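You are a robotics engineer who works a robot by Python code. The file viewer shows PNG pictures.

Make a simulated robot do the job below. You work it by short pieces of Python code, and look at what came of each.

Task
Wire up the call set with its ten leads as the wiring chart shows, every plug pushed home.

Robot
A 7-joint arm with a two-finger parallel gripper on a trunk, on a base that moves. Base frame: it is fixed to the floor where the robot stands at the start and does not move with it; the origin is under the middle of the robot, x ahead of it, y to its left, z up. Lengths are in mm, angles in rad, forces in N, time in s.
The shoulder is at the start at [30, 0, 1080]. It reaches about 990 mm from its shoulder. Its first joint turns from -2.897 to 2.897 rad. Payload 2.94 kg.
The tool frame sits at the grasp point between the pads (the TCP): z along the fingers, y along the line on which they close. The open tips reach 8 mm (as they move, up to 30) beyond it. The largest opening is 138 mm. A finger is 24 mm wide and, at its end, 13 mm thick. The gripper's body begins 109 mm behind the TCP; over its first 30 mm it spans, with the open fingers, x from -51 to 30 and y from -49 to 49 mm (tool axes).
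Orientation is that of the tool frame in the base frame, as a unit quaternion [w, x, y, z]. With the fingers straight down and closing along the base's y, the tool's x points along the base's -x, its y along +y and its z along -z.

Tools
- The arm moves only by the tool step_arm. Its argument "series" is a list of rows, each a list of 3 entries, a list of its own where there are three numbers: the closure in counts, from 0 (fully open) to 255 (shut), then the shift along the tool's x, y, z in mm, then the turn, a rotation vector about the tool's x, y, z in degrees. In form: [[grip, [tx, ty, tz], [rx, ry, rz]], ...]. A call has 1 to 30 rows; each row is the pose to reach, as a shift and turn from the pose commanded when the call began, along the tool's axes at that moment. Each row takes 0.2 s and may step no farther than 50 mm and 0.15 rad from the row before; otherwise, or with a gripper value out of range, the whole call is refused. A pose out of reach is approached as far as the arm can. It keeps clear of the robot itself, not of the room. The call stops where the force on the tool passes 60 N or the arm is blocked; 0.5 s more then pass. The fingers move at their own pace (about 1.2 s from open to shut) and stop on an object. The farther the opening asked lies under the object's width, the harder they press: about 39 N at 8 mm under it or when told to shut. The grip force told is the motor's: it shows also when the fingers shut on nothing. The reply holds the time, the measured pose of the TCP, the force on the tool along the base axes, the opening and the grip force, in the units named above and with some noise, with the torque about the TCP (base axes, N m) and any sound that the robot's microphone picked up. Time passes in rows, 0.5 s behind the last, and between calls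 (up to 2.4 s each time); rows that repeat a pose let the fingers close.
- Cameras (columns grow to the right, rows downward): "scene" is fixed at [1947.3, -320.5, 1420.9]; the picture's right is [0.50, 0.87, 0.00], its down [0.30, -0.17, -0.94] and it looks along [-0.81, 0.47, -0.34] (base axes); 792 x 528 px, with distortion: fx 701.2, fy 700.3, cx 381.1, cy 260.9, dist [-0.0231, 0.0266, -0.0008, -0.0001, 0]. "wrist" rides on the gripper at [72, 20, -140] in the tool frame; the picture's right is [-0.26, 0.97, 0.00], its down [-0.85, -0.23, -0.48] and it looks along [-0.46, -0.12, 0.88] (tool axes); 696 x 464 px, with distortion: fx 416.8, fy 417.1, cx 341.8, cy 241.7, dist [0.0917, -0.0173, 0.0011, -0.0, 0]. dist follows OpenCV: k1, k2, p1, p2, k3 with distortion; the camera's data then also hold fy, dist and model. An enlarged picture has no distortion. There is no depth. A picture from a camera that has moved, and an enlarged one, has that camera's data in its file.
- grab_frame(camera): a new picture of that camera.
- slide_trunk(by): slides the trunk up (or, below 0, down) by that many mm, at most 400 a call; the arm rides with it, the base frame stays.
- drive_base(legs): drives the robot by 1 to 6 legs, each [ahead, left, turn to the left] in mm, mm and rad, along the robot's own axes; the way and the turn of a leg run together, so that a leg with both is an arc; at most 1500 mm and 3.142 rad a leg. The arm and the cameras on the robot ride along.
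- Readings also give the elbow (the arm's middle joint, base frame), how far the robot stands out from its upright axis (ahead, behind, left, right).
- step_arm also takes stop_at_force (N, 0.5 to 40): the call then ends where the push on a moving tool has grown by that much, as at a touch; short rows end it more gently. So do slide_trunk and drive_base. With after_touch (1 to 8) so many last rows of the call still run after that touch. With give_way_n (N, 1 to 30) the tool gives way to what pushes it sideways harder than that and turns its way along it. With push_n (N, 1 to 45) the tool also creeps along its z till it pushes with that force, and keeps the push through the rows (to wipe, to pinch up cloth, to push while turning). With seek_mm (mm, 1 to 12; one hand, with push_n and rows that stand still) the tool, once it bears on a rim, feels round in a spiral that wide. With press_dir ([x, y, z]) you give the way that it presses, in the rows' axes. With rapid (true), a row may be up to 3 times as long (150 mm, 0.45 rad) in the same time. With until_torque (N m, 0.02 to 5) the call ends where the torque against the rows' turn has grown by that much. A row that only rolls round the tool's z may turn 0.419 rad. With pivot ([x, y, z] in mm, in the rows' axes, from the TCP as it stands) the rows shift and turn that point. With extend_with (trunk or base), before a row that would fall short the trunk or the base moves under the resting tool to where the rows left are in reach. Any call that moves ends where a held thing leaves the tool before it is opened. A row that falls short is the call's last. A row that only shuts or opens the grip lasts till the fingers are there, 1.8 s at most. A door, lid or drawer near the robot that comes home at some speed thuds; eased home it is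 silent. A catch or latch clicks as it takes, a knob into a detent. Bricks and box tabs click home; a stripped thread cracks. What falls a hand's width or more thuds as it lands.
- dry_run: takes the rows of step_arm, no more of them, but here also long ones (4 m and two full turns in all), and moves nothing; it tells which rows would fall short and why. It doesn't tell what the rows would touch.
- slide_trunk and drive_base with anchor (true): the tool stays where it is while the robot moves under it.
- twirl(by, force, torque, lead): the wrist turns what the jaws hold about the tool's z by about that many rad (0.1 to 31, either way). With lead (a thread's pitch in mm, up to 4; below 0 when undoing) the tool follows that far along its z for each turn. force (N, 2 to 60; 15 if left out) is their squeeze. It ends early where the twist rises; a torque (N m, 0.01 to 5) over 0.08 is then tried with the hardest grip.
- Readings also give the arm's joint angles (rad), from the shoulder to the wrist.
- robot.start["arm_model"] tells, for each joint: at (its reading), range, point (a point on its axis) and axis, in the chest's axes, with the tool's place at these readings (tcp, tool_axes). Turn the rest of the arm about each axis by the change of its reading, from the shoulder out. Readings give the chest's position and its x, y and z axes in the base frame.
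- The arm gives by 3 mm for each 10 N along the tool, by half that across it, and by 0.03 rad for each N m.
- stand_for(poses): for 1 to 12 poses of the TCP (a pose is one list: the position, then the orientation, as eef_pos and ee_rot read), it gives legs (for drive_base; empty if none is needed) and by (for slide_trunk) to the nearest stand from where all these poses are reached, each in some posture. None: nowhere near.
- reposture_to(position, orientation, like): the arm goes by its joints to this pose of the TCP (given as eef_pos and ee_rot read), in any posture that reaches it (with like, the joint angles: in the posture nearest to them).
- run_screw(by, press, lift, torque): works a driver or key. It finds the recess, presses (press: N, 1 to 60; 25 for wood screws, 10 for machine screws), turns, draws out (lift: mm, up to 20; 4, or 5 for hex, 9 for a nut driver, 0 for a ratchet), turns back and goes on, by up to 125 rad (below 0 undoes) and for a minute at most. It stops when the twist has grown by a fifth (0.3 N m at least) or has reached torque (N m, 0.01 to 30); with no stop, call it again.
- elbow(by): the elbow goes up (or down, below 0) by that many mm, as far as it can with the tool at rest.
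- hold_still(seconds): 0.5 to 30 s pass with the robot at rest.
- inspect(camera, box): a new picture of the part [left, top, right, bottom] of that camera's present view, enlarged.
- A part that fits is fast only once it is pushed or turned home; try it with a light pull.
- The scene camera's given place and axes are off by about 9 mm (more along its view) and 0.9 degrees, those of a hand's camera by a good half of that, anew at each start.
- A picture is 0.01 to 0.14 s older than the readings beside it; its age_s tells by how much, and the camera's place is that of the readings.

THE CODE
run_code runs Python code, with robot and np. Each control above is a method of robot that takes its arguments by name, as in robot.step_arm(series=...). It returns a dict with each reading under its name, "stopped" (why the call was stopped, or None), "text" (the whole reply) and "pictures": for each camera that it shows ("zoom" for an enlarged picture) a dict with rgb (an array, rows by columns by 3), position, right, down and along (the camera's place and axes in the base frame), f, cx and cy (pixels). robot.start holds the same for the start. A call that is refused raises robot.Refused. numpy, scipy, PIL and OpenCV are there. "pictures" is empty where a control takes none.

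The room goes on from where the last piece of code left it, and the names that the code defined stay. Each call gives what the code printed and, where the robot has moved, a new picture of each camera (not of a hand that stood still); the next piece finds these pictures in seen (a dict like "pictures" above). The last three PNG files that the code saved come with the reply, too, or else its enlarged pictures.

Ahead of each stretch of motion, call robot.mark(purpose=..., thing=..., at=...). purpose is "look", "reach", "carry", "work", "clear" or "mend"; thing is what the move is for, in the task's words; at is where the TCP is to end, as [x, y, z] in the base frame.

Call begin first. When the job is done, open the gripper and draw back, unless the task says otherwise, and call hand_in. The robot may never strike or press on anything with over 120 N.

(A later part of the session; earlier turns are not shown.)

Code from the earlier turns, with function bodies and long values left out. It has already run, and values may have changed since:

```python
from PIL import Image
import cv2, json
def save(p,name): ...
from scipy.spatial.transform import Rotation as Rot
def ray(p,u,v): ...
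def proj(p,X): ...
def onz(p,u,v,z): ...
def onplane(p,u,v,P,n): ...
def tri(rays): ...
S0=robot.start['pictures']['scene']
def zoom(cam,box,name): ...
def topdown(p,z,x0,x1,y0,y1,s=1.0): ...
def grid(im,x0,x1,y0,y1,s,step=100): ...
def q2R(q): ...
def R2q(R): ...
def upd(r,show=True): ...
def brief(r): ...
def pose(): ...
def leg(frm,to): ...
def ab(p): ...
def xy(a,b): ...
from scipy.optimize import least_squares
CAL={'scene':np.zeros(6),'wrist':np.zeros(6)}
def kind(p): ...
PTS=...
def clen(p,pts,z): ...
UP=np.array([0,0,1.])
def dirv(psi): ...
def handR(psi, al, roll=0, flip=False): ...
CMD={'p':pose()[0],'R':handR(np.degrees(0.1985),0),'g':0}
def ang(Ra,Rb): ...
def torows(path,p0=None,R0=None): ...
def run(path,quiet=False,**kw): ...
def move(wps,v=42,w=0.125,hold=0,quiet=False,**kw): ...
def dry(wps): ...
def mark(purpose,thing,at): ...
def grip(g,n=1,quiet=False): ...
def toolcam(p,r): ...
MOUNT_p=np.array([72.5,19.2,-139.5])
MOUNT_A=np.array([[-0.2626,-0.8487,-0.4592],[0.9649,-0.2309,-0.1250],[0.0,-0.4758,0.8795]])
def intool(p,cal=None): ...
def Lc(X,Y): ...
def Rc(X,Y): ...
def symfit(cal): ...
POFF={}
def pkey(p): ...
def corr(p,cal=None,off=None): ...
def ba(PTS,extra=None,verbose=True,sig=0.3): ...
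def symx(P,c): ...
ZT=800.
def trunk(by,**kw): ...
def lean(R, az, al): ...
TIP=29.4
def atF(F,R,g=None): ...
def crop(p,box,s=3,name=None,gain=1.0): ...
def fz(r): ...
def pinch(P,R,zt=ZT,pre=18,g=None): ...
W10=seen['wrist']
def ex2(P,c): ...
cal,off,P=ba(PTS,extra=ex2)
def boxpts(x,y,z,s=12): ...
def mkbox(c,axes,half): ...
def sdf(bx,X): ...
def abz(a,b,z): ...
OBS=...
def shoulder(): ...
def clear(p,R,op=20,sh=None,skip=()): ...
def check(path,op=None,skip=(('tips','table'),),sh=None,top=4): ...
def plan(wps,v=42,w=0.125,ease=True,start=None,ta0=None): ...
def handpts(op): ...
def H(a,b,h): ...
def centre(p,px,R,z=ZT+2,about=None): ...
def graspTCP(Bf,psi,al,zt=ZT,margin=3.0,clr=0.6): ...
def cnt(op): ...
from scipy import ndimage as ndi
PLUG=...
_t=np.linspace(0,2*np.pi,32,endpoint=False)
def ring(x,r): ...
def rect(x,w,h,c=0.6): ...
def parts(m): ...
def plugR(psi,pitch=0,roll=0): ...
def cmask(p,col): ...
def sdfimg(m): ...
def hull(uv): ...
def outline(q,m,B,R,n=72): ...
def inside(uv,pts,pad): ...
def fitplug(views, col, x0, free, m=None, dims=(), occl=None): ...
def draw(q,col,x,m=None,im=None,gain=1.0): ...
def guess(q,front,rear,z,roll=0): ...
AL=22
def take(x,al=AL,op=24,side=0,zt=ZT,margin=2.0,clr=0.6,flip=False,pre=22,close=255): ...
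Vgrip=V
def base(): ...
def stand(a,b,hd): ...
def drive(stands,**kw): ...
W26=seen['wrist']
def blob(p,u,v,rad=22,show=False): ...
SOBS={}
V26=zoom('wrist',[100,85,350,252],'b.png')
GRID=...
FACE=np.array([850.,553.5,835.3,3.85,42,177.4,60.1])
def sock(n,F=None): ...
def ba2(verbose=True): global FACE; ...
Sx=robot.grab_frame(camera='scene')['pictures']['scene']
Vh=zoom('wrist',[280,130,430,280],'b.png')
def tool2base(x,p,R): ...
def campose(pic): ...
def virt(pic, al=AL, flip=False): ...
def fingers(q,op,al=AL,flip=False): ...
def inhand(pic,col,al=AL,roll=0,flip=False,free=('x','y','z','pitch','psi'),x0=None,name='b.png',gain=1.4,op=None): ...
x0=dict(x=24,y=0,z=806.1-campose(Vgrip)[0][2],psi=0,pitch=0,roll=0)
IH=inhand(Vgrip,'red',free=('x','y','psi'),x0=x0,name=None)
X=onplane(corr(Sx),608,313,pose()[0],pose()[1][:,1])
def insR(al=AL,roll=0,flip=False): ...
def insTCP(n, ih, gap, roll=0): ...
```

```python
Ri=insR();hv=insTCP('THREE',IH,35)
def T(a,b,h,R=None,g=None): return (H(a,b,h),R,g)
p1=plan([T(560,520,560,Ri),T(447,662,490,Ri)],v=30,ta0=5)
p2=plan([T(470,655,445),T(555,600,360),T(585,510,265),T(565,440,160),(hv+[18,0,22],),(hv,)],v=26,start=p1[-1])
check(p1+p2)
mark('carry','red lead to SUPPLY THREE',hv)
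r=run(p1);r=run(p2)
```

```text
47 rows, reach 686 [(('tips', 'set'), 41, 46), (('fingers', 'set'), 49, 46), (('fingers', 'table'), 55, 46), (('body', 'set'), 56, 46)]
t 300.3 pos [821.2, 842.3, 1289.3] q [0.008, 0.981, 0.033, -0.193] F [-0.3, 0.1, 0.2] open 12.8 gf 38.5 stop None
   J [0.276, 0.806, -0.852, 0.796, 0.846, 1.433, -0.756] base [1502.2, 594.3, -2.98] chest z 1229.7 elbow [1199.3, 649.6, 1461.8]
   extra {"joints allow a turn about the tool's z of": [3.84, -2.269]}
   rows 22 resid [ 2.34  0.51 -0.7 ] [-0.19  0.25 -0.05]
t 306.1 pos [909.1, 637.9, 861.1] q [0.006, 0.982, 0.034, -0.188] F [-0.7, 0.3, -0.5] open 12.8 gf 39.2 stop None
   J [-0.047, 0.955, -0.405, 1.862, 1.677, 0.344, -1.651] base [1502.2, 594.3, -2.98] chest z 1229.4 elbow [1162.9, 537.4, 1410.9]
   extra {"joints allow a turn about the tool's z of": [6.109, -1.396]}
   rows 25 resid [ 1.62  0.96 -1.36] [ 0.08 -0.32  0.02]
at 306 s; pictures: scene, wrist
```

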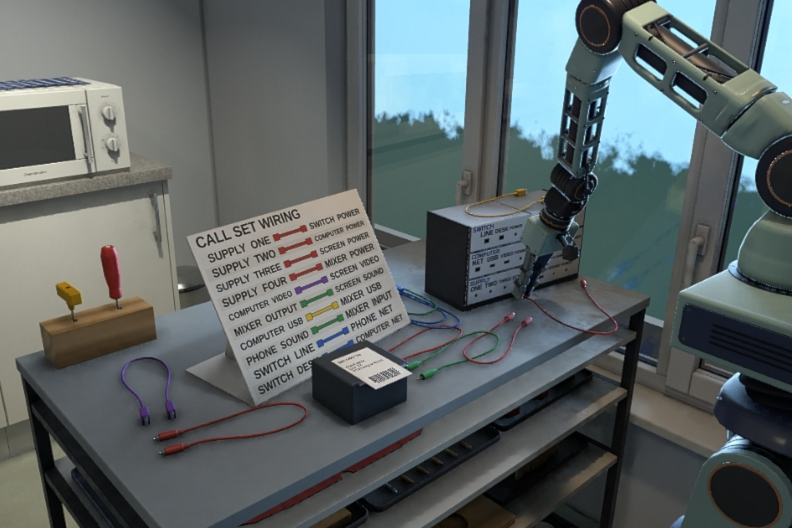

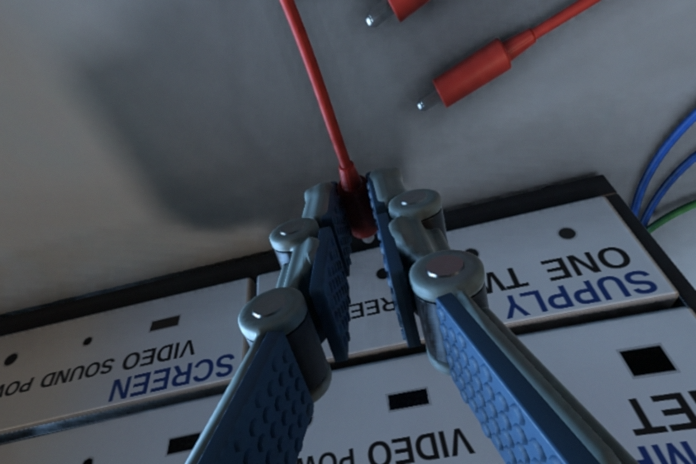

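```python
W27=seen['wrist']
SKIND={n:('net' if n in('LINE','DESK','PNET','CNET') else 'usb' if 'USB' in n else 'video' if 'VIDEO' in n else 'audio' if n in('PSOUND','SSOUND','MINPUT','MOUTPUT') else 'power') for n in GRID}
SSZ={'net':(13.4,10.4),'usb':(13.4,6),'video':(15.4,6),'audio':(4.7,4.7),'power':(6.8,6.8)}
FILLED=set()
def sockpoly(n,F=None):
    F=FACE if F is None else F;w,h=SSZ[SKIND[n]];u=dirv(F[3]+90)
    o=np.stack([np.cos(_t)*w/2,np.sin(_t)*h/2],1) if SKIND[n] in('audio','power') else np.array([[-w,-h],[w,-h],[w,h],[-w,h]])/2
    return sock(n,F)+o[:,:1]*u+o[:,1:]*UP
def findsocks(pic,tol=4.0,shift=np.zeros(3)):
    q=corr(pic);g=cv2.GaussianBlur(pic['rgb'].astype(float).mean(2),(0,0),0.6);Hh,Ww_=g.shape;out={}
    for n in GRID:
        if n in FILLED: continue
        c=sock(n)+shift
        if (c-q['position'])@q['along']<40: continue
        uv=proj(q,c);poly=proj(q,sockpoly(n)+shift);ppm=q['f']/np.linalg.norm(c-q['position'])
        if poly.min()<4 or poly[:,0].max()>Ww_-5 or poly[:,1].max()>Hh-5: continue
        A=cv2.contourArea(poly.astype(np.float32));rad=int(np.abs(poly-uv).max()+tol*ppm+3)
        u0,v0=max(0,int(uv[0])-rad),max(0,int(uv[1])-rad);s=g[v0:int(uv[1])+rad+1,u0:int(uv[0])+rad+1]
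        lo=np.percentile(s,100*min(0.5,0.3*A/s.size));hi=np.percentile(s,65)
        if hi-lo<8: continue
        lab,k=ndi.label(s<(lo+hi)/2);best=None
        for j in range(1,k+1):
            m=ndi.binary_fill_holes(lab==j);a=m.sum()
            if not 0.72<a/A<1.3 or m[0].any() or m[-1].any() or m[:,0].any() or m[:,-1].any(): continue
            cm=np.array(ndi.center_of_mass(m))[::-1]+[u0,v0]
            M=cv2.moments(poly.astype(np.float32));pc=np.array([M['m10'],M['m01']])/M['m00']
            t=np.zeros(s.shape,np.uint8);cv2.fillPoly(t,[((poly+cm-pc-[u0,v0])*16).astype(np.int32)],1,cv2.LINE_8,4);iou=(m&(t>0)).sum()/(m|(t>0)).sum()
            d=np.linalg.norm(cm-pc)/ppm
            if iou>0.66 and d<tol and (best is None or iou>best[1]): best=(cm-pc+uv,iou,a/A)
        if best: out[n]=best
    return out
S_=findsocks(W27,6);print({n:(np.round(b[0],1).tolist(),round(b[1],2),round(b[2],2)) for n,b in S_.items()})
for n,b in S_.items(): SOBS[n].append((W27,*b[0]))
ba2()
print(campose(W26)[0],campose(Vh)[0],campose(W27)[0],pose()[0])
Zs=zoom('scene',[470,245,590,325],'a.png')
Vh=zoom('wrist',[290,160,450,310],'b.png')
```

```text
{'ONE': ([566.7, 232.9], np.float64(0.8), np.float64(0.93)), 'THREE': ([381.6, 273.4], np.float64(0.67), np.float64(0.76)), 'CNET': ([646.5, 360.0], np.float64(0.79), np.float64(0.83)), 'CVIDEO': ([407.7, 398.9], np.float64(0.81), np.float64(0.92)), 'SVIDEO': ([164.4, 322.8], np.float64(0.74), np.float64(0.89)), 'SSOUND': ([87.1, 340.7], np.float64(0.76), np.float64(0.97))}

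 {'scene': array([-9.68, -2.73, -4.42, -0.09,  0.43, -0.32]), 'wrist': array([-5.85,  2.05, 16.08,  0.25, -0.06, -0.17])} FACE [854.79 547.9  836.62   3.89  42.   176.84  59.93] 
sd [2.59 2.52 2.59 0.1  0.1  0.06 0.21 0.54 0.86 0.07 0.07 0.04 0.79 0.56 0.92 0.08 0.03 0.18 0.06] cost 58.6
11 rms 0.03 None
16 rms 0.04 [-0.46 -0.51 -0.04  0.05 -0.09 -0.02]
6 rms 0.27 [-0.43  0.87 -0.42 -0.02 -0.01 -0.04]
9 rms 0.02 None
[1163.43  516.97 1418.29] [1163.34  516.96 1418.28] [907.33 636.37 860.24] [909.1 637.9 861.1]
at 306 s; pictures: a.png, b.png
```

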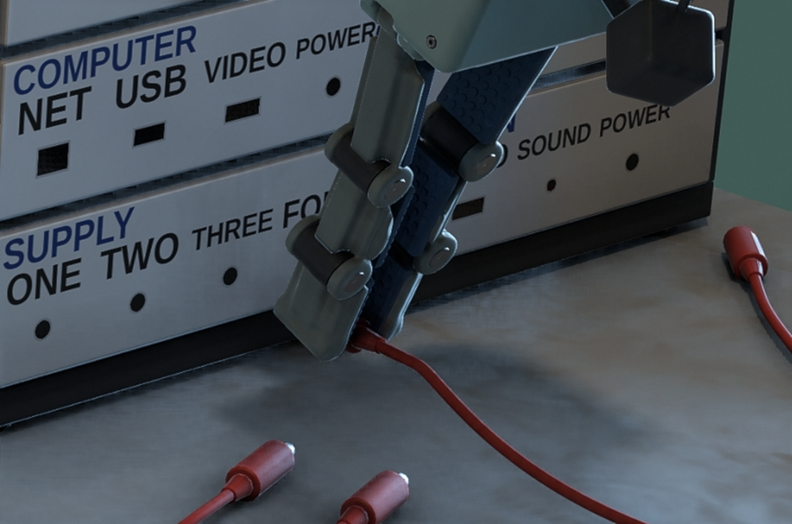

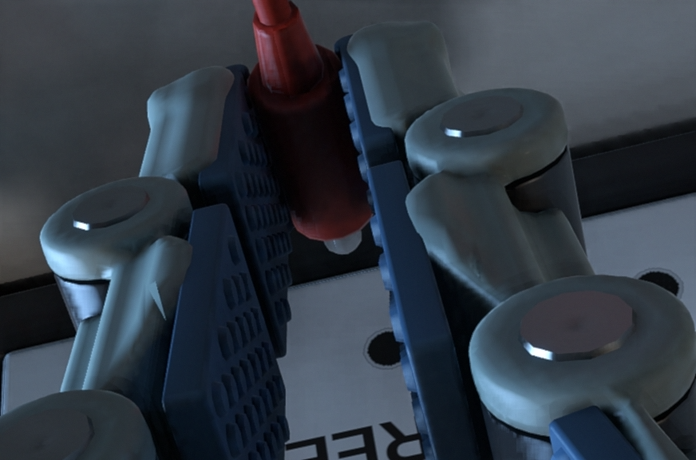

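```python
SOBS['THREE']=[o for o in SOBS['THREE'] if o[0] is not W27]
MOUNT_p=np.array([72.,20.,-140.]);ba2()
x0=dict(x=24,y=0,z=806.1-campose(Vgrip)[0][2],psi=0,pitch=0,roll=0)
IH=inhand(Vgrip,'red',free=('x','y','psi'),x0=x0,name=None)
def facefit(pic,tol=4,show=True):
    S=findsocks(pic,tol);S={n:b for n,b in S.items() if b[2]>0.8}
    q=corr(pic,off={});N=list(S)
    if len(N)<2: print('too few sockets',N);return np.zeros(3)
    f=lambda d: np.concatenate([((proj(q,np.array([sock(n) for n in N])+d)-np.array([S[n][0] for n in N]))/(pic['f']/416.8)/0.25).ravel(),d/2.5])
    s=least_squares(f,np.zeros(3),loss='soft_l1');d=s.x;D=dirv(FACE[3]+180)
    if show: print('face shift (in,left,up)',np.array([d@D,d@np.cross(UP,D),d[2]]),N,'rms px',np.sqrt((s.fun[:-3]**2).mean()).round(2)*0.25)
    return d
def sync(pic):
    # residual between the pose reached and the one commanded
    p,R=campose(pic);e=p-CMD['p'];er=R@CMD['R'].T
    print('reached-commanded',e,np.degrees(Rot.from_matrix(er).as_rotvec()));return e,er
dF=facefit(W27);e,er=sync(W27)
Ri=insR();Rc=er.T@Ri
def goal(n,gap): return insTCP(n,IH,gap)+dF-e
mark('work','plug into SUPPLY THREE',insTCP('THREE',IH,0))
r=move([(goal('THREE',14),Rc)],v=14,quiet=True)
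r=move([(goal('THREE',-1),Rc)],v=2,stop_at_force=6)
def gapnow(n,r):
    p,R=campose(r['pictures']['wrist']);d=p-(insTCP(n,IH,0)+dF);D=dirv(FACE[3]+180);return np.array([-d@D,d@np.cross(UP,D),d[2]])
print('gap,left,up',gapnow('THREE',r),r['text'])
Vh=zoom('wrist',[290,160,450,310],'b.png')
```

```text
{'scene': array([-9.09, -2.61, -5.07, -0.09,  0.41, -0.32]), 'wrist': array([-6.81,  1.76, 16.39,  0.22, -0.02, -0.17])} FACE [854.4  548.37 836.02   3.91  42.   176.98  59.97] 
sd [2.57 2.53 2.59 0.1  0.1  0.06 0.21 0.56 0.9  0.07 0.07 0.04 0.79 0.54 0.96 0.08 0.03 0.18 0.06] cost 48.1
11 rms 0.02 None
16 rms 0.04 [-0.3  -0.42 -0.19  0.06 -0.09 -0.03]
5 rms 0.07 [-0.1   0.98 -0.08 -0.02 -0.02 -0.06]
9 rms 0.01 None
expected {'x': 24.0, 'y': 0.0, 'z': -24.9, 'psi': 0.0, 'pitch': 0.0, 'roll': 0.0}
red {'x': 24.2, 'y': 0.5, 'z': -24.9, 'psi': 0.7, 'pitch': 0.0, 'roll': 0.0} {} median err 0.07, inliers 100%
face shift (in,left,up) [-0.56  0.34 -0.83] ['ONE', 'CNET', 'CVIDEO', 'SVIDEO', 'SSOUND', 'MUSB'] rms px 0.485
reached-commanded [ 0.07  0.24 -2.87] [-0.   -0.18 -0.1 ]
t 309.6 pos [880.6, 633.6, 862.2] q [0.006, 0.981, 0.035, -0.189] F [0.9, -0.4, 0.1] open 12.8 gf 38.5 stop stopped in row 8: the force on the tool changed by as much as was asked; the commanded pose now lies on the row's line, as far along as the tool got
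   J [-0.065, 0.993, -0.429, 1.761, 1.506, 0.36, -1.445] base [1502.2, 594.3, -2.98] chest z 1229.4 elbow [1153.0, 531.3, 1401.6]
   extra {"joints allow a turn about the tool's z of": [4.363, -4.014], 'stopped in row 8': "the force on the tool changed by as much as was asked; the commanded pose now lies on the row's line, as far along as the tool got"}
   rows 10 resid [ 8.34 -0.13 -0.8 ] [ 0.1  -0.37  0.06]
['t: 309.6'] ["joints allow a turn about the tool's z of: [4.363, -4.014]"]
Traceback (most recent call last):
  File "code69", line 26, in <module>
    print('gap,left,up',gapnow('THREE',r),r['text'])
                        ~~~~~~^^^^^^^^^^^
  File "code69", line 25, in gapnow
    p,R=campose(r['pictures']['wrist']);d=p-(insTCP(n,IH,0)+dF);D=dirv(FACE[3]+180);return np.array([-d@D,d@np.cross(UP,D),d[2]])
                ~~~~~~~~~~~~~^^^^^^^^^
KeyError: 'wrist'
at 310 s; pictures: scene, wrist
```

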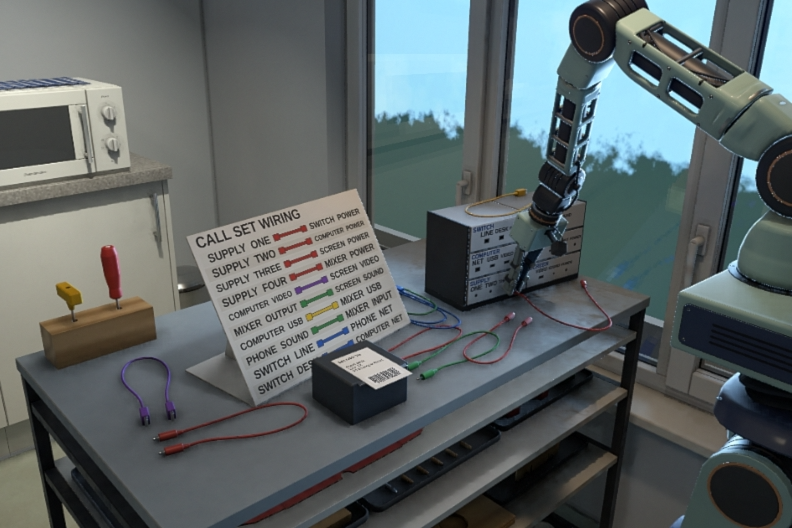

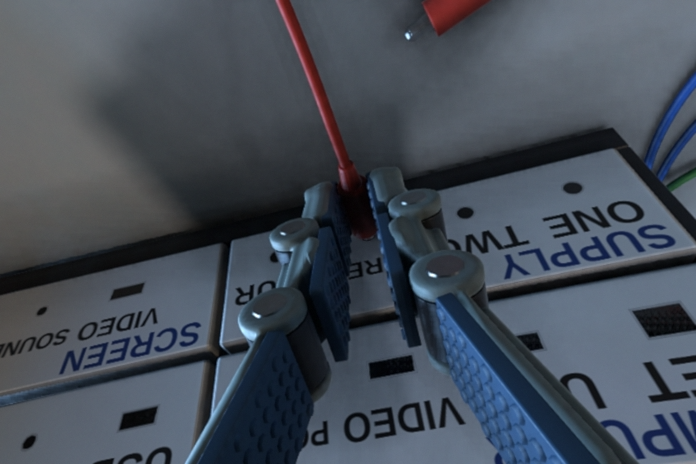

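```python
def wpic(): return robot.grab_frame(camera='wrist')['pictures']['wrist']
def facefit(pic,tol=3.5,show=True):
    S=findsocks(pic,tol);S={n:b for n,b in S.items() if b[2]>0.78}
    q=corr(pic,off={});N=list(S);D=dirv(FACE[3]+180)
    while len(N)>=2:
        f=lambda d: np.concatenate([((proj(q,np.array([sock(n) for n in N])+d)-np.array([S[n][0] for n in N]))/(pic['f']/416.8)/0.25).ravel(),d/2.5])
        s=least_squares(f,np.zeros(3),loss='soft_l1');e=np.linalg.norm(s.fun[:-3].reshape(-1,2),axis=1)*0.25
        if e.max()>0.7 and len(N)>2: N.pop(int(e.argmax()));continue
        d=s.x
        if show: print('face shift (in,left,up)',np.array([d@D,d@np.cross(UP,D),d[2]]),N,'max px',e.max().round(2))
        facefit.S={n:S[n][0] for n in N}
        return d
    print('too few sockets',N);facefit.S={};return None
def gapnow(n,pic,dF,ih=None,roll=0):
    p,R=campose(pic);ih=ih or IH;Rn=insR(ih.get('al',AL),0,ih.get('flip',False))
    B=p+R@Rn.T@plugR(FACE[3]+180)@np.array([ih['x'],ih['y'],ih['z']]);d=B-(sock(n)+dF);D=dirv(FACE[3]+180)
    return np.array([-d@D,d@np.cross(UP,D),d[2]])
W28=seen['wrist']
d0=facefit(W27);dF=facefit(W28);print('gap,left,up',gapnow('THREE',W28,dF),gapnow('THREE',W27,d0))
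Vh=zoom('wrist',[320,190,410,270],'b.png')
def overlay(pic,n,dF,gain=2.0,name='b.png'):
    im=np.clip(pic['rgb']*gain,0,255).astype(np.uint8);cv2.polylines(im,[(proj(corr(pic,off={}),sockpoly(n)+dF)*16).astype(np.int32)],True,(0,255,0),1,cv2.LINE_AA,4);Image.fromarray(im).save(name)
overlay(Vh,'THREE',dF,2.5)
```

```text
face shift (in,left,up) [-0.49  0.36 -0.83] ['ONE', 'CNET', 'CVIDEO', 'SVIDEO', 'SSOUND'] max px 0.49
face shift (in,left,up) [-1.3   0.43 -1.  ] ['ONE', 'TWO', 'SVIDEO', 'SSOUND', 'MUSB', 'MINPUT'] max px 0.52
gap,left,up [6.47 0.69 1.19] [34.5  -0.84 -0.62]
at 310 s; pictures: b.png
```

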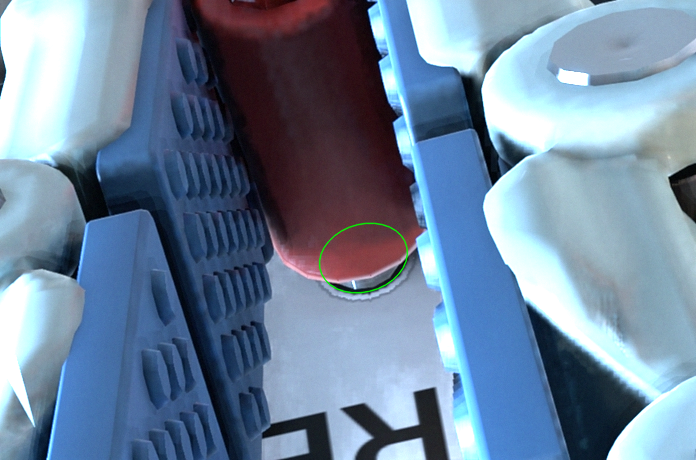

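```python
def resync(pic=None,keepR=True):
    pic=pic or wpic();p,R=campose(pic);CMD['p']=p
    if not keepR or ang(R,CMD['R'])>0.012: CMD['R']=R
    return pic
def push(n_=15,rows=5,shift=np.zeros(3),**kw):
    D=dirv(FACE[3]+180);R=CMD['R']
    r=robot.step_arm(series=[[CMD['g'],[float(a) for a in R.T@shift],[0,0,0]]]*rows,push_n=n_,press_dir=[float(a) for a in R.T@D],**kw);upd(r)
    return r
resync(W28);D=dirv(FACE[3]+180);LEFT=np.cross(UP,D)
r=push(15,5,shift=-0.4*LEFT-0.7*UP);print(r['text'].split('chest axes')[1])
Wp=wpic();dF2=facefit(Wp);print('gap,left,up',gapnow('THREE',Wp,dF2 if dF2 is not None else dF))
Vh=zoom('wrist',[320,170,410,270],'b.png');overlay(Vh,'THREE',dF,2.5)
Zs=zoom('scene',[470,255,560,315],'a.png')
```

```text
t 310.9 pos [874.7, 634.6, 862.6] q [0.01, 0.981, 0.035, -0.189] F [11.5, -1.2, 5.0] open 12.8 gf 38.5 stop None
   J [-0.063, 1.009, -0.436, 1.731, 1.47, 0.379, -1.403] base [1502.3, 594.3, -2.98] chest z 1228.7 elbow [1155.0, 532.6, 1394.2]
   extra {'mean force': [9.47, -1.42, 3.98], "joints allow a turn about the tool's z of": [4.363, -4.014], 'heard': 'snap'}
: [[-0.9868, -0.1618, 0.0014], [0.1618, -0.9868, -0.0004], [0.0015, -0.0002, 1.0]]
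heard: snap
face shift (in,left,up) [-0.69 -1.24 -0.8 ] ['ONE', 'TWO', 'SVIDEO', 'SSOUND', 'MUSB', 'MINPUT'] max px 0.64
gap,left,up [0.83 0.7  0.94]
at 311 s; pictures: scene, wrist, b.png, a.png
```

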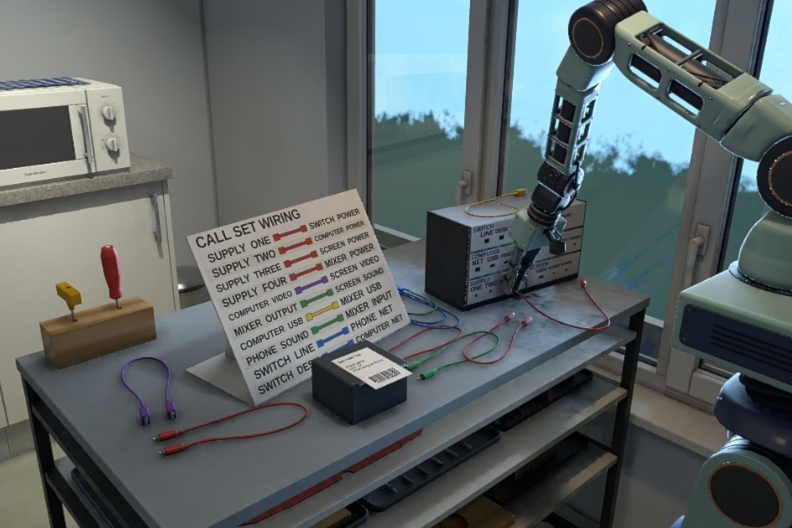

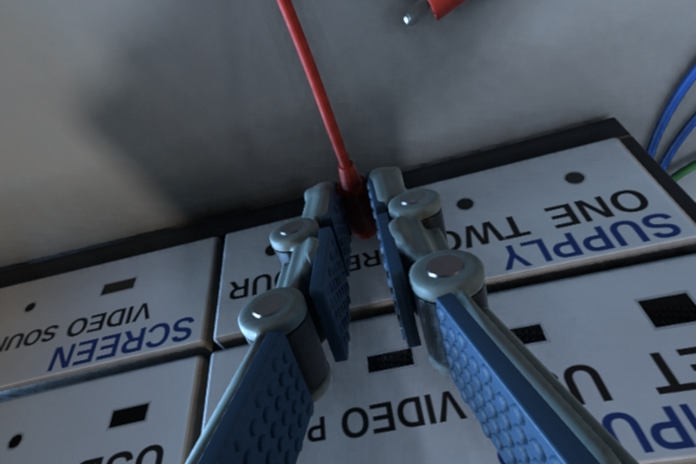

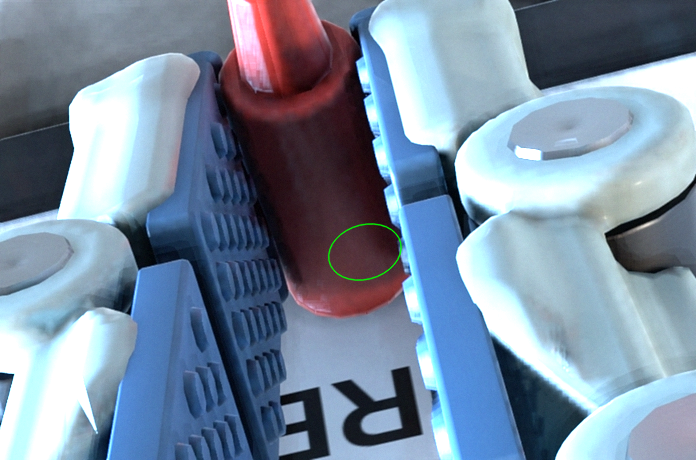

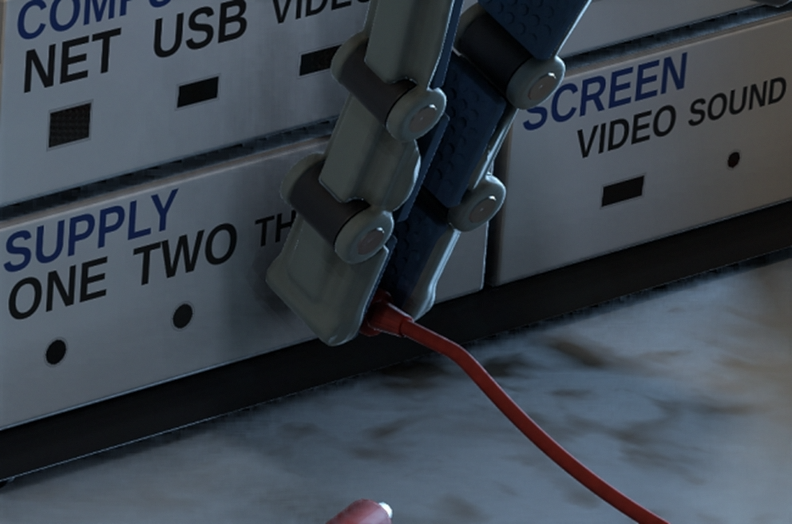

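```python
def pull(n_=3,rows=4,shift=np.zeros(3)):
    R=CMD['R'];D=dirv(FACE[3]+180)
    r=robot.step_arm(series=[[CMD['g'],[float(a) for a in R.T@shift],[0,0,0]]]*rows,push_n=n_,press_dir=[float(a) for a in -R.T@D]);upd(r)
    return r
mark('work','try the plug in SUPPLY THREE',pose()[0])
r=pull(3,4,shift=UP*0.8)
Wp=wpic();dF2=facefit(Wp);print('gap,left,up',gapnow('THREE',Wp,dF2))
```

```text
t 312.0 pos [875.7, 633.5, 862.0] q [0.008, 0.98, 0.035, -0.194] F [-2.9, -0.6, -0.6] open 12.8 gf 38.8 stop None
   J [-0.047, 0.995, -0.414, 1.752, 1.522, 0.356, -1.47] base [1502.2, 594.3, -2.98] chest z 1229.7 elbow [1157.2, 533.1, 1401.1]
   extra {'mean force': [-4.77, -0.87, -1.76], "joints allow a turn about the tool's z of": [4.363, -4.014]}
face shift (in,left,up) [-1.65 -0.53 -0.4 ] ['ONE', 'TWO', 'CVIDEO', 'SVIDEO', 'SSOUND', 'MUSB', 'MINPUT'] max px 0.68
gap,left,up [1.72 0.75 1.02]
at 312 s; pictures: scene, wrist
```

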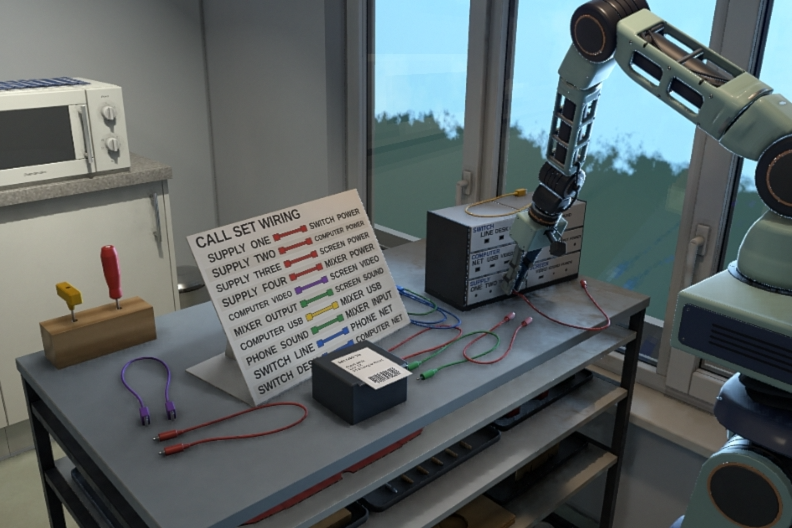

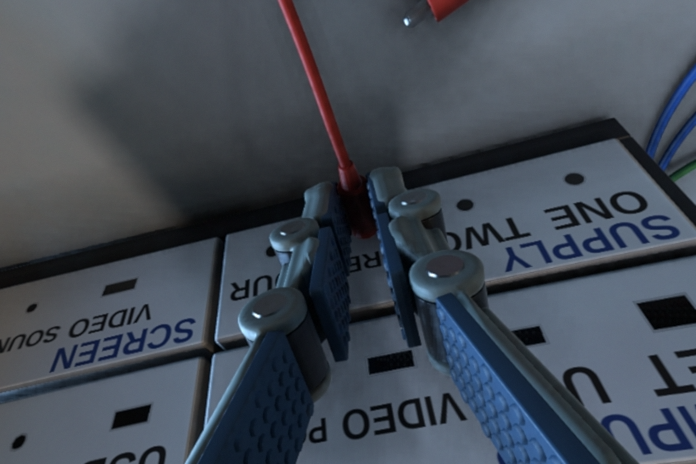

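```python
FILLED.add('THREE')
def szoom(X,half=45,name='a.png'):
    u,v=proj(corr(S0),X);u=float(np.clip(u,half*1.5+1,791-half*1.5));v=float(np.clip(v,half+1,527-half))
    r=robot.inspect(camera='scene',box=[int(u-half*1.5),int(v-half),int(u+half*1.5),int(v+half)]);p=r['pictures']['zoom']
    if name: save(p,name)
    return p
def wzoom(X,half=50,name='b.png',ref=None):
    ref=ref or wpic();u,v=proj(corr(ref),X);u=float(np.clip(u,half*1.5+1,695-half*1.5));v=float(np.clip(v,half+1,463-half))
    p=robot.inspect(camera='wrist',box=[int(u-half*1.5),int(v-half),int(u+half*1.5),int(v+half)])['pictures']['zoom']
    if name: save(p,name)
    return p
q0=corr(seen['scene']);x=guess(q0,(582,281),(585,286),806.1);print(x)
Zs=szoom([x['x'],x['y'],806],44);q=corr(Zs)
x['psi']=160
x,_=fitplug([q],'red',x,['x','y','psi']);Image.fromarray(draw(q,'red',x,gain=1.5)).save('a.png');print(ab([x['x'],x['y']]))
```

```text
{'x': np.float64(853.3482040492061), 'y': np.float64(867.868570753751), 'z': 806.1, 'psi': np.float64(147.1441224642117), 'pitch': 0, 'roll': 0}
red {'x': 857.5, 'y': 865.7, 'z': 806.1, 'psi': 141.6, 'pitch': 0.0, 'roll': 0.0} {} median err 0.24, inliers 71%
[489.64 677.74]
at 312 s; pictures: a.png
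```

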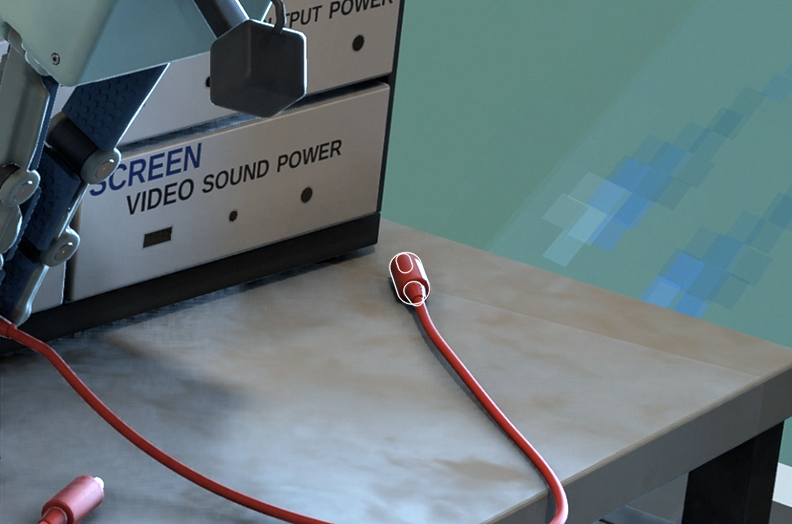

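```python
D=dirv(FACE[3]+180);LEFT=np.cross(UP,D)
cF=sock('ONE')-LEFT*(63+177/2)
OBS['set']=mkbox([*(cF+D*67.5)[:2],899],[-D,-LEFT,UP],[67.5,186,99])
def fpt(s,out,h):
    # point by its place along the face (from SUPPLY ONE), its distance from the face and its height over the table
    p=sock('ONE')-LEFT*s-D*out;p[2]=ZT+h;return p
def fco(p): v=np.array([p[0],p[1],0])-sock('ONE');return np.array([-v@LEFT,-v@D])
def letgo(op=24):
    resync();g=cnt(op);run([(CMD['p'],CMD['R'],g)],quiet=True)
def hover(x,al=AL,back=50,flip=False,zt=ZT):
    R=handR(x['psi'],al,flip=flip);G=graspTCP([x['x'],x['y'],0],x['psi'],al,zt,2.0);return G-R[:,2]*back*0.5+UP*back*0.5,R,G
hv,Rg,G=hover(x)
mark('clear','plug in SUPPLY THREE',pose()[0]-CMD['R'][:,2]*40)
letgo();p=CMD['p'].copy()
wps=[(p-CMD['R'][:,2]*22-D*8,),(fpt(190,75,105),handR(165,AL)),(hv,Rg)]
path=plan(wps,v=35);check(path);check([(G,Rg,cnt(24))])
mark('reach','second plug of the red lead',G)
r=run(path)
Vw=wzoom([x['x'],x['y'],806],45);q=corr(Vw);x,_=fitplug([q],'red',x,['x','y','psi']);Image.fromarray(draw(q,'red',x,gain=1.5)).save('b.png')
Zs=szoom(sock('THREE'),44)
```

```text
10 rows, reach 553 [(('tips', 'set'), 10, 0), (('fingers', 'set'), 16, 9), (('body', 'set'), 26, 9), (('fingers', 'table'), 61, 0)]
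1 rows, reach 572 [(('fingers', 'set'), 10, 0), (('tips', 'set'), 10, 0), (('body', 'set'), 19, 0), (('fingers', 'table'), 25, 0)]
t 315.0 pos [886.1, 843.9, 880.8] q [-0.061, 0.927, -0.325, -0.178] F [0.9, -0.2, -0.7] open 23.1 gf 0.1 stop None
   J [0.019, 1.148, -0.752, 1.576, 1.265, 0.497, -0.565] base [1502.2, 594.3, -2.98] chest z 1229.5 elbow [1134.4, 564.6, 1356.6]
   extra {"joints allow a turn about the tool's z of": [3.491, -4.189]}
   rows 10 resid [ 2.33 -0.99  0.27] [-0.31 -0.15 -0.19]
red {'x': 858.4, 'y': 868.7, 'z': 806.1, 'psi': 142.5, 'pitch': 0.0, 'roll': 0.0} {} median err 0.13, inliers 82%
at 315 s; pictures: scene, wrist, b.png, a.png
```

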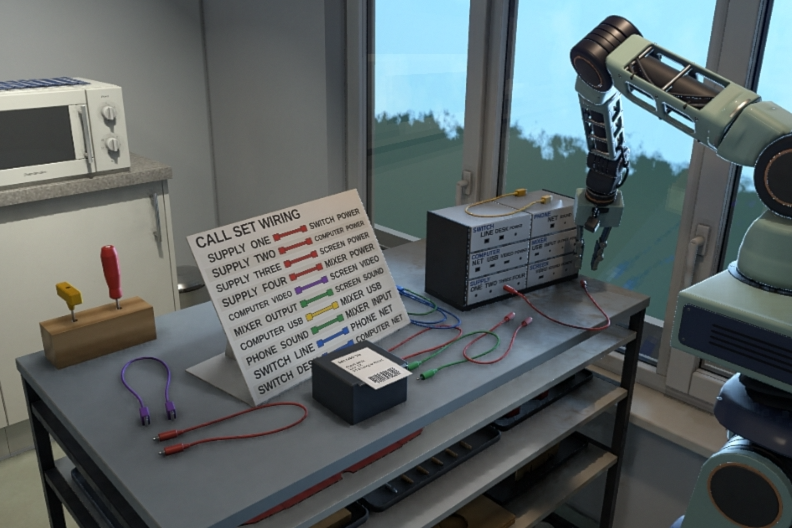

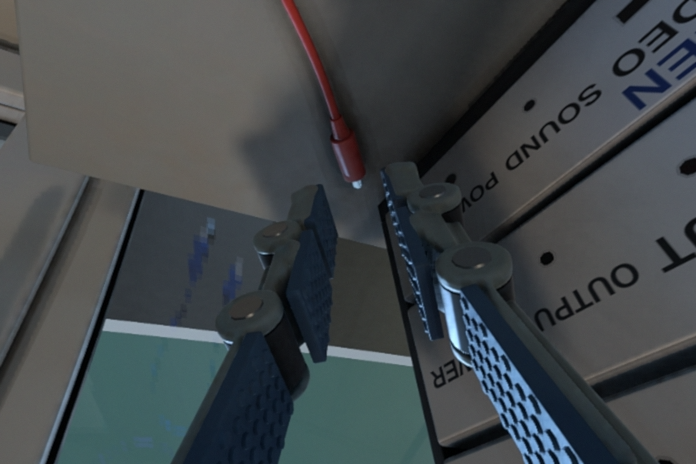

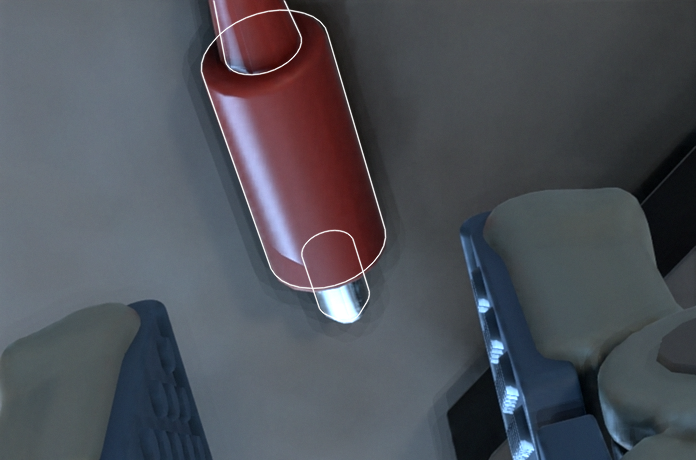

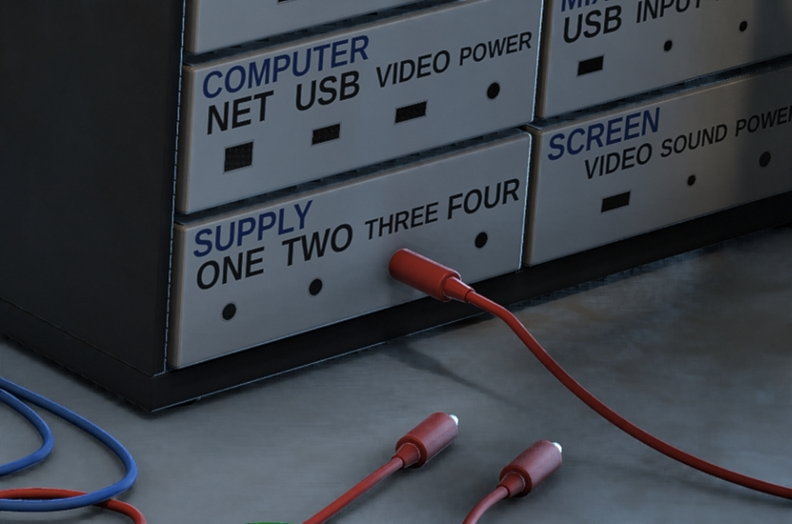

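```python
def seated(n,col,pic,roll=0):
    q=corr(pic);S=sock(n);x=dict(x=S[0],y=S[1],z=S[2],psi=FACE[3]+180,pitch=0,roll=roll)
    x,_=fitplug([q],col,x,['x','z']);print(n,'gap %.1f up %.1f'%((S[0]-x['x'])/D[0],x['z']-S[2]));return x
seated('THREE','red',Zs)
def take(x,pic,al=AL,op=24,side=0,zt=ZT,margin=2.0,clr=-0.3,flip=False,pre=20,close=255):
    p=campose(pic)[0];p[2]=(p[2]+pose()[0][2]+CMD['p'][2])/3;CMD['p']=p
    R=handR(x['psi'],al,flip=flip);G=graspTCP([x['x'],x['y'],0],x['psi'],al,zt,margin,clr)+np.cross(UP,dirv(x['psi']))*side;g=cnt(op)
    path=plan([(G+UP*pre,R,g),(G+UP*3,R,g)],v=24);path+=[(G+UP*0.7,R,g),(G,R,g)]
    r=run(path,quiet=True);print('down',np.array(r['eef_pos'])-G,r['wrist_force'],r['opening'])
    if fz(r)>7: print('something under the tips');return r
    r=run([(G,R,close)],quiet=True);print('gripped: opening',r['opening'],'force',r.get('mean force'));return r
def measure_ih(col,al=AL,roll=0,flip=False,name='b.png',gain=1.6):
    V=robot.inspect(camera='wrist',box=[280,130,430,280])['pictures']['zoom'];a=np.radians(al);m=PLUG[col]
    hz=(m['h'] if roll==0 else m['w'])/2
    x0=dict(x=TIP*np.sin(a)+12*np.cos(a)+2,y=0,z=hz-(TIP*np.cos(a)+12*np.sin(a))-0.2,psi=0,pitch=0,roll=roll)
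    x=inhand(V,col,al,roll,flip,free=('x','y'),x0=x0,name=name,gain=gain);x.update(al=al,flip=flip,col=col);x['pic']=V;return x
r=take(x,Vw)
IH=measure_ih('red')
if 11<r['opening']<14:
    Ri=insR();hv=insTCP('SPOWER',IH,26);p=CMD['p'].copy()
    path=plan([(p+UP*14-D*4,),(hv,Ri)],v=22,w=0.11);check(path)
    mark('carry','plug to SCREEN POWER',hv);r=run(path)
    Wp=wpic();dF=facefit(Wp);print('gap,left,up',gapnow('SPOWER',Wp,dF))
```

```text
red {'x': 848.4, 'y': 632.2, 'z': 835.4, 'psi': 183.9, 'pitch': 0.0, 'roll': 0.0} {} median err 0.29, inliers 66%
THREE gap -0.3 up -0.7
down [-0.4   1.19  0.25] [0.1, 0.0, -0.3] 23.1
gripped: opening 12.4 force [0.15, 0.13, 0.25]
expected {'x': 24.1, 'y': 0.0, 'z': -25.8, 'psi': 0.0, 'pitch': 0.0, 'roll': 0.0}
red {'x': 21.3, 'y': 0.8, 'z': -25.8, 'psi': 0.0, 'pitch': 0.0, 'roll': 0.0} {} median err 0.33, inliers 53%
10 rows, reach 569 [(('fingers', 'set'), 20, 0), (('tips', 'set'), 20, 0), (('body', 'set'), 23, 0), (('fingers', 'table'), 29, 0)]
t 319.6 pos [882.8, 835.3, 861.0] q [0.006, 0.981, 0.034, -0.19] F [1.1, 0.8, 0.1] open 12.4 gf 38.6 stop None
   J [0.305, 1.103, -0.489, 1.524, 1.326, 0.585, -1.527] base [1502.2, 594.3, -2.98] chest z 1229.2 elbow [1141.3, 652.9, 1364.7]
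   extra {"joints allow a turn about the tool's z of": [4.538, -3.142]}
   rows 10 resid [ 0.52  1.58 -0.83] [ 0.07 -0.07  0.05]
face shift (in,left,up) [-1.09 -0.56 -0.91] ['SVIDEO', 'SSOUND', 'MINPUT', 'MPOWER'] max px 0.08
gap,left,up [23.89 -0.58 -1.04]
at 320 s; pictures: scene, wrist, b.png
```

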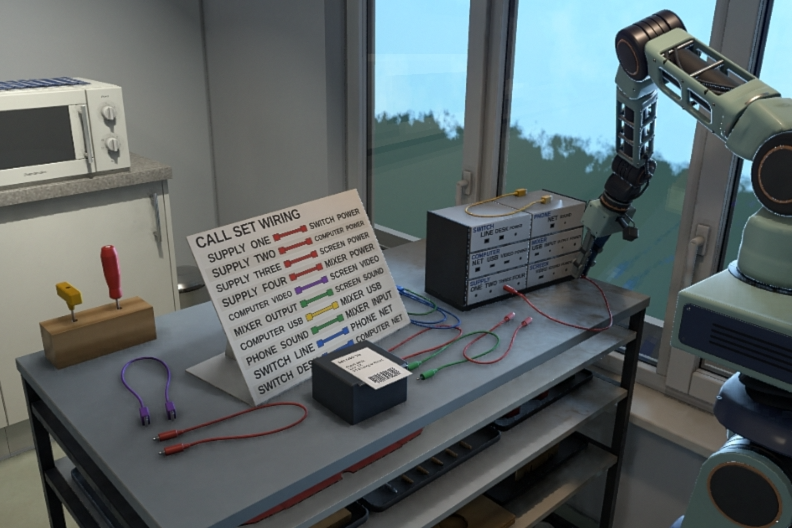

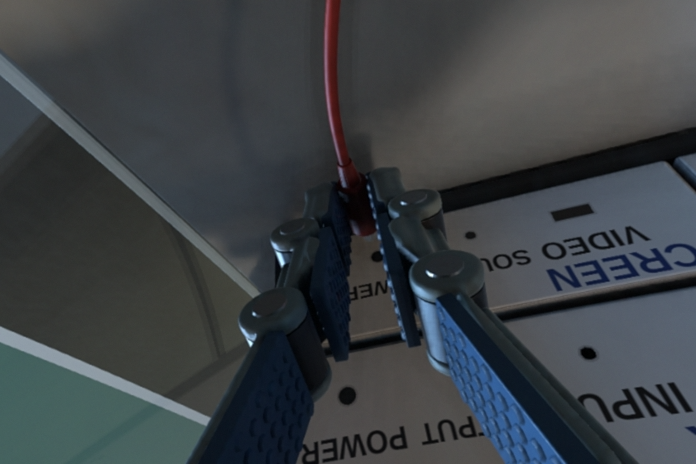

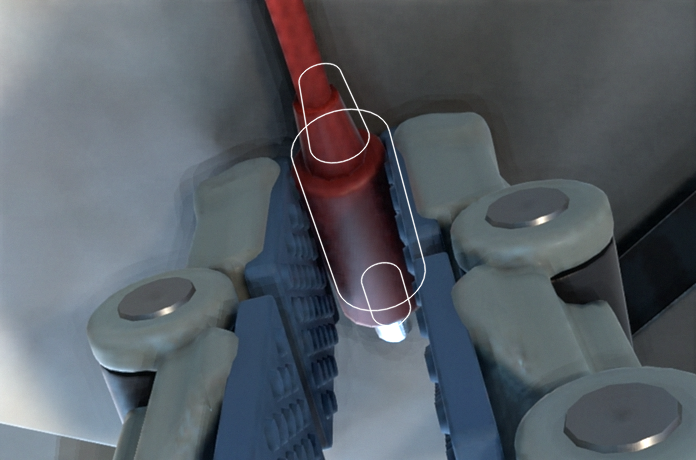

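```python
def nominal(col,al=AL,roll=0,flip=False,dx=0,dz=0):
    a=np.radians(al);m=PLUG[col];hz=(m['h'] if roll==0 else m['w'])/2
    return dict(x=TIP*np.sin(a)+12*np.cos(a)+1.9+dx,y=0.1,z=hz-(TIP*np.cos(a)+12*np.sin(a))-0.35+dz,psi=0,pitch=0,roll=roll,al=al,flip=flip,col=col)
def where(n,pic=None,show=True):
    pic=pic or wpic();dF=facefit(pic,show=show)
    if dF is None: dF=where.last
    g=gapnow(n,pic,dF);print('gap,left,up',g);return g,pic
where.last=np.array([1.0,0,-0.8])
def plugin(n,force=14,seek=3,g=None,Rt=None):
    if g is None: g,pic=where(n)
    tip=PLUG[IH['col']]['tip']
    mark('work','push the plug home in '+n,CMD['p']+D*g[0])
    move([(CMD['p']+D*(g[0]-tip-2)-LEFT*g[1]-UP*g[2],Rt)],v=12,quiet=True)
    kw=dict(seek_mm=seek) if seek else {}
    r=robot.step_arm(series=[[CMD['g'],[0,0,0],[0,0,0]]]*5,push_n=force,press_dir=[float(a) for a in CMD['R'].T@D],**kw);upd(r,False)
    print('t',r['t'],'F',r['wrist_force'],r['text'].split('chest axes')[1].split('\n')[1:])
    g,pic=where(n,show=False);CMD['p']=campose(pic)[0];return r,g
def tryit(n,n_=2.0):
    r=robot.step_arm(series=[[CMD['g'],[0,0,0],[0,0,0]]]*4,push_n=n_,press_dir=[float(a) for a in -CMD['R'].T@D]);upd(r,False)
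    print('pull: F',r['wrist_force'],r.get('mean force'),r.get('heard'));g,pic=where(n,show=False);CMD['p']=campose(pic)[0];return r,g
IH=nominal('red')
r,g=plugin('SPOWER')
if g[0]<2: r,g=tryit('SPOWER')
```

```text
face shift (in,left,up) [-1.1  -0.55 -0.91] ['SVIDEO', 'SSOUND', 'MINPUT', 'MPOWER'] max px 0.11
gap,left,up [21.11 -1.3  -1.2 ]
t 324.0 F [2.5, -0.8, 1.2] ['heard: snap', 'stopped in row 5: it sank and bears again, or is held from two sides; the commanded pose is now the measured one']
gap,left,up [ 0.67  0.16 -0.02]
pull: F [-2.5, -0.3, -0.9] [-2.49, 0.03, -0.39] None
gap,left,up [ 0.67  0.23 -0.13]
at 325 s; pictures: scene, wrist
```

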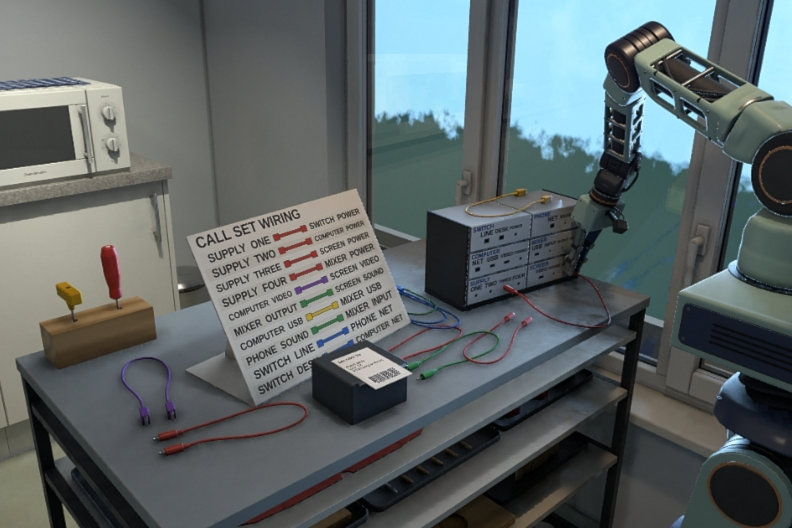

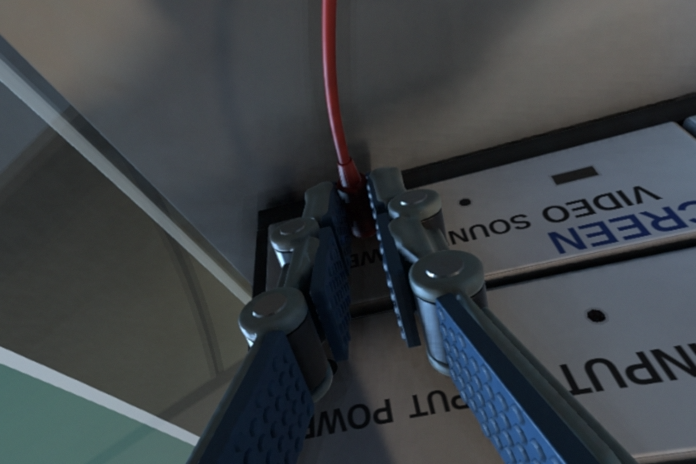

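```python
FILLED.add('SPOWER')
q=corr(Zs);x,_=fitplug([q],'red',guess(q,(550,452),(512,484),806.1),['x','y','psi']);print(fco([x['x'],x['y']]))
hv,Rg,G=hover(x)
mark('clear','plug in SCREEN POWER',pose()[0]-CMD['R'][:,2]*40)
letgo();p=CMD['p'].copy()
wps=[(p-CMD['R'][:,2]*25-D*9,),(fpt(150,120,130),handR(145,AL)),(hv,Rg)]
path=plan(wps,v=38);check(path);check([(G,Rg,cnt(24))])
mark('reach','second red lead',G)
r=run(path)
def refit(x,col,half=48,zt=ZT,free=('x','y','psi'),gain=1.5):
    c=np.array([x['x'],x['y'],x['z']])-dirv(x['psi'])*13
    V=wzoom(c,half,None);q=corr(V,off={});x,_=fitplug([q],col,x,list(free));Image.fromarray(draw(q,col,x,gain=gain)).save('b.png');return x,V
x,Vw=refit(x,'red')
```

```text
red {'x': 959.3, 'y': 606.5, 'z': 806.1, 'psi': 114.2, 'pitch': 0.0, 'roll': 0.0} {} median err 0.83, inliers 42%
[ 50.86 108.62]
13 rows, reach 586 [(('tips', 'set'), 10, 0), (('fingers', 'set'), 17, 0), (('body', 'set'), 18, 0), (('fingers', 'table'), 64, 0)]
1 rows, reach 494 [(('fingers', 'table'), 25, 0), (('body', 'set'), 76, 0), (('fingers', 'set'), 80, 0), (('tips', 'set'), 87, 0)]
t 328.7 pos [974.9, 576.3, 881.1] q [-0.104, 0.825, -0.532, -0.159] F [0.2, -0.9, -1.0] open 22.9 gf 0.1 stop None
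   J [-0.827, 1.241, -1.011, 1.873, 1.103, 0.623, 0.616] base [1502.2, 594.3, -2.98] chest z 1229.1 elbow [1257.3, 317.9, 1327.8]
   extra {"joints allow a turn about the tool's z of": [2.443, -5.411]}
   rows 13 resid [1.88 0.35 0.57] [-0.03 -0.16  0.15]
red {'x': 956.3, 'y': 612.8, 'z': 806.1, 'psi': 114.4, 'pitch': 0.0, 'roll': 0.0} {} median err 0.15, inliers 100%
at 329 s; pictures: scene, wrist, b.png
```

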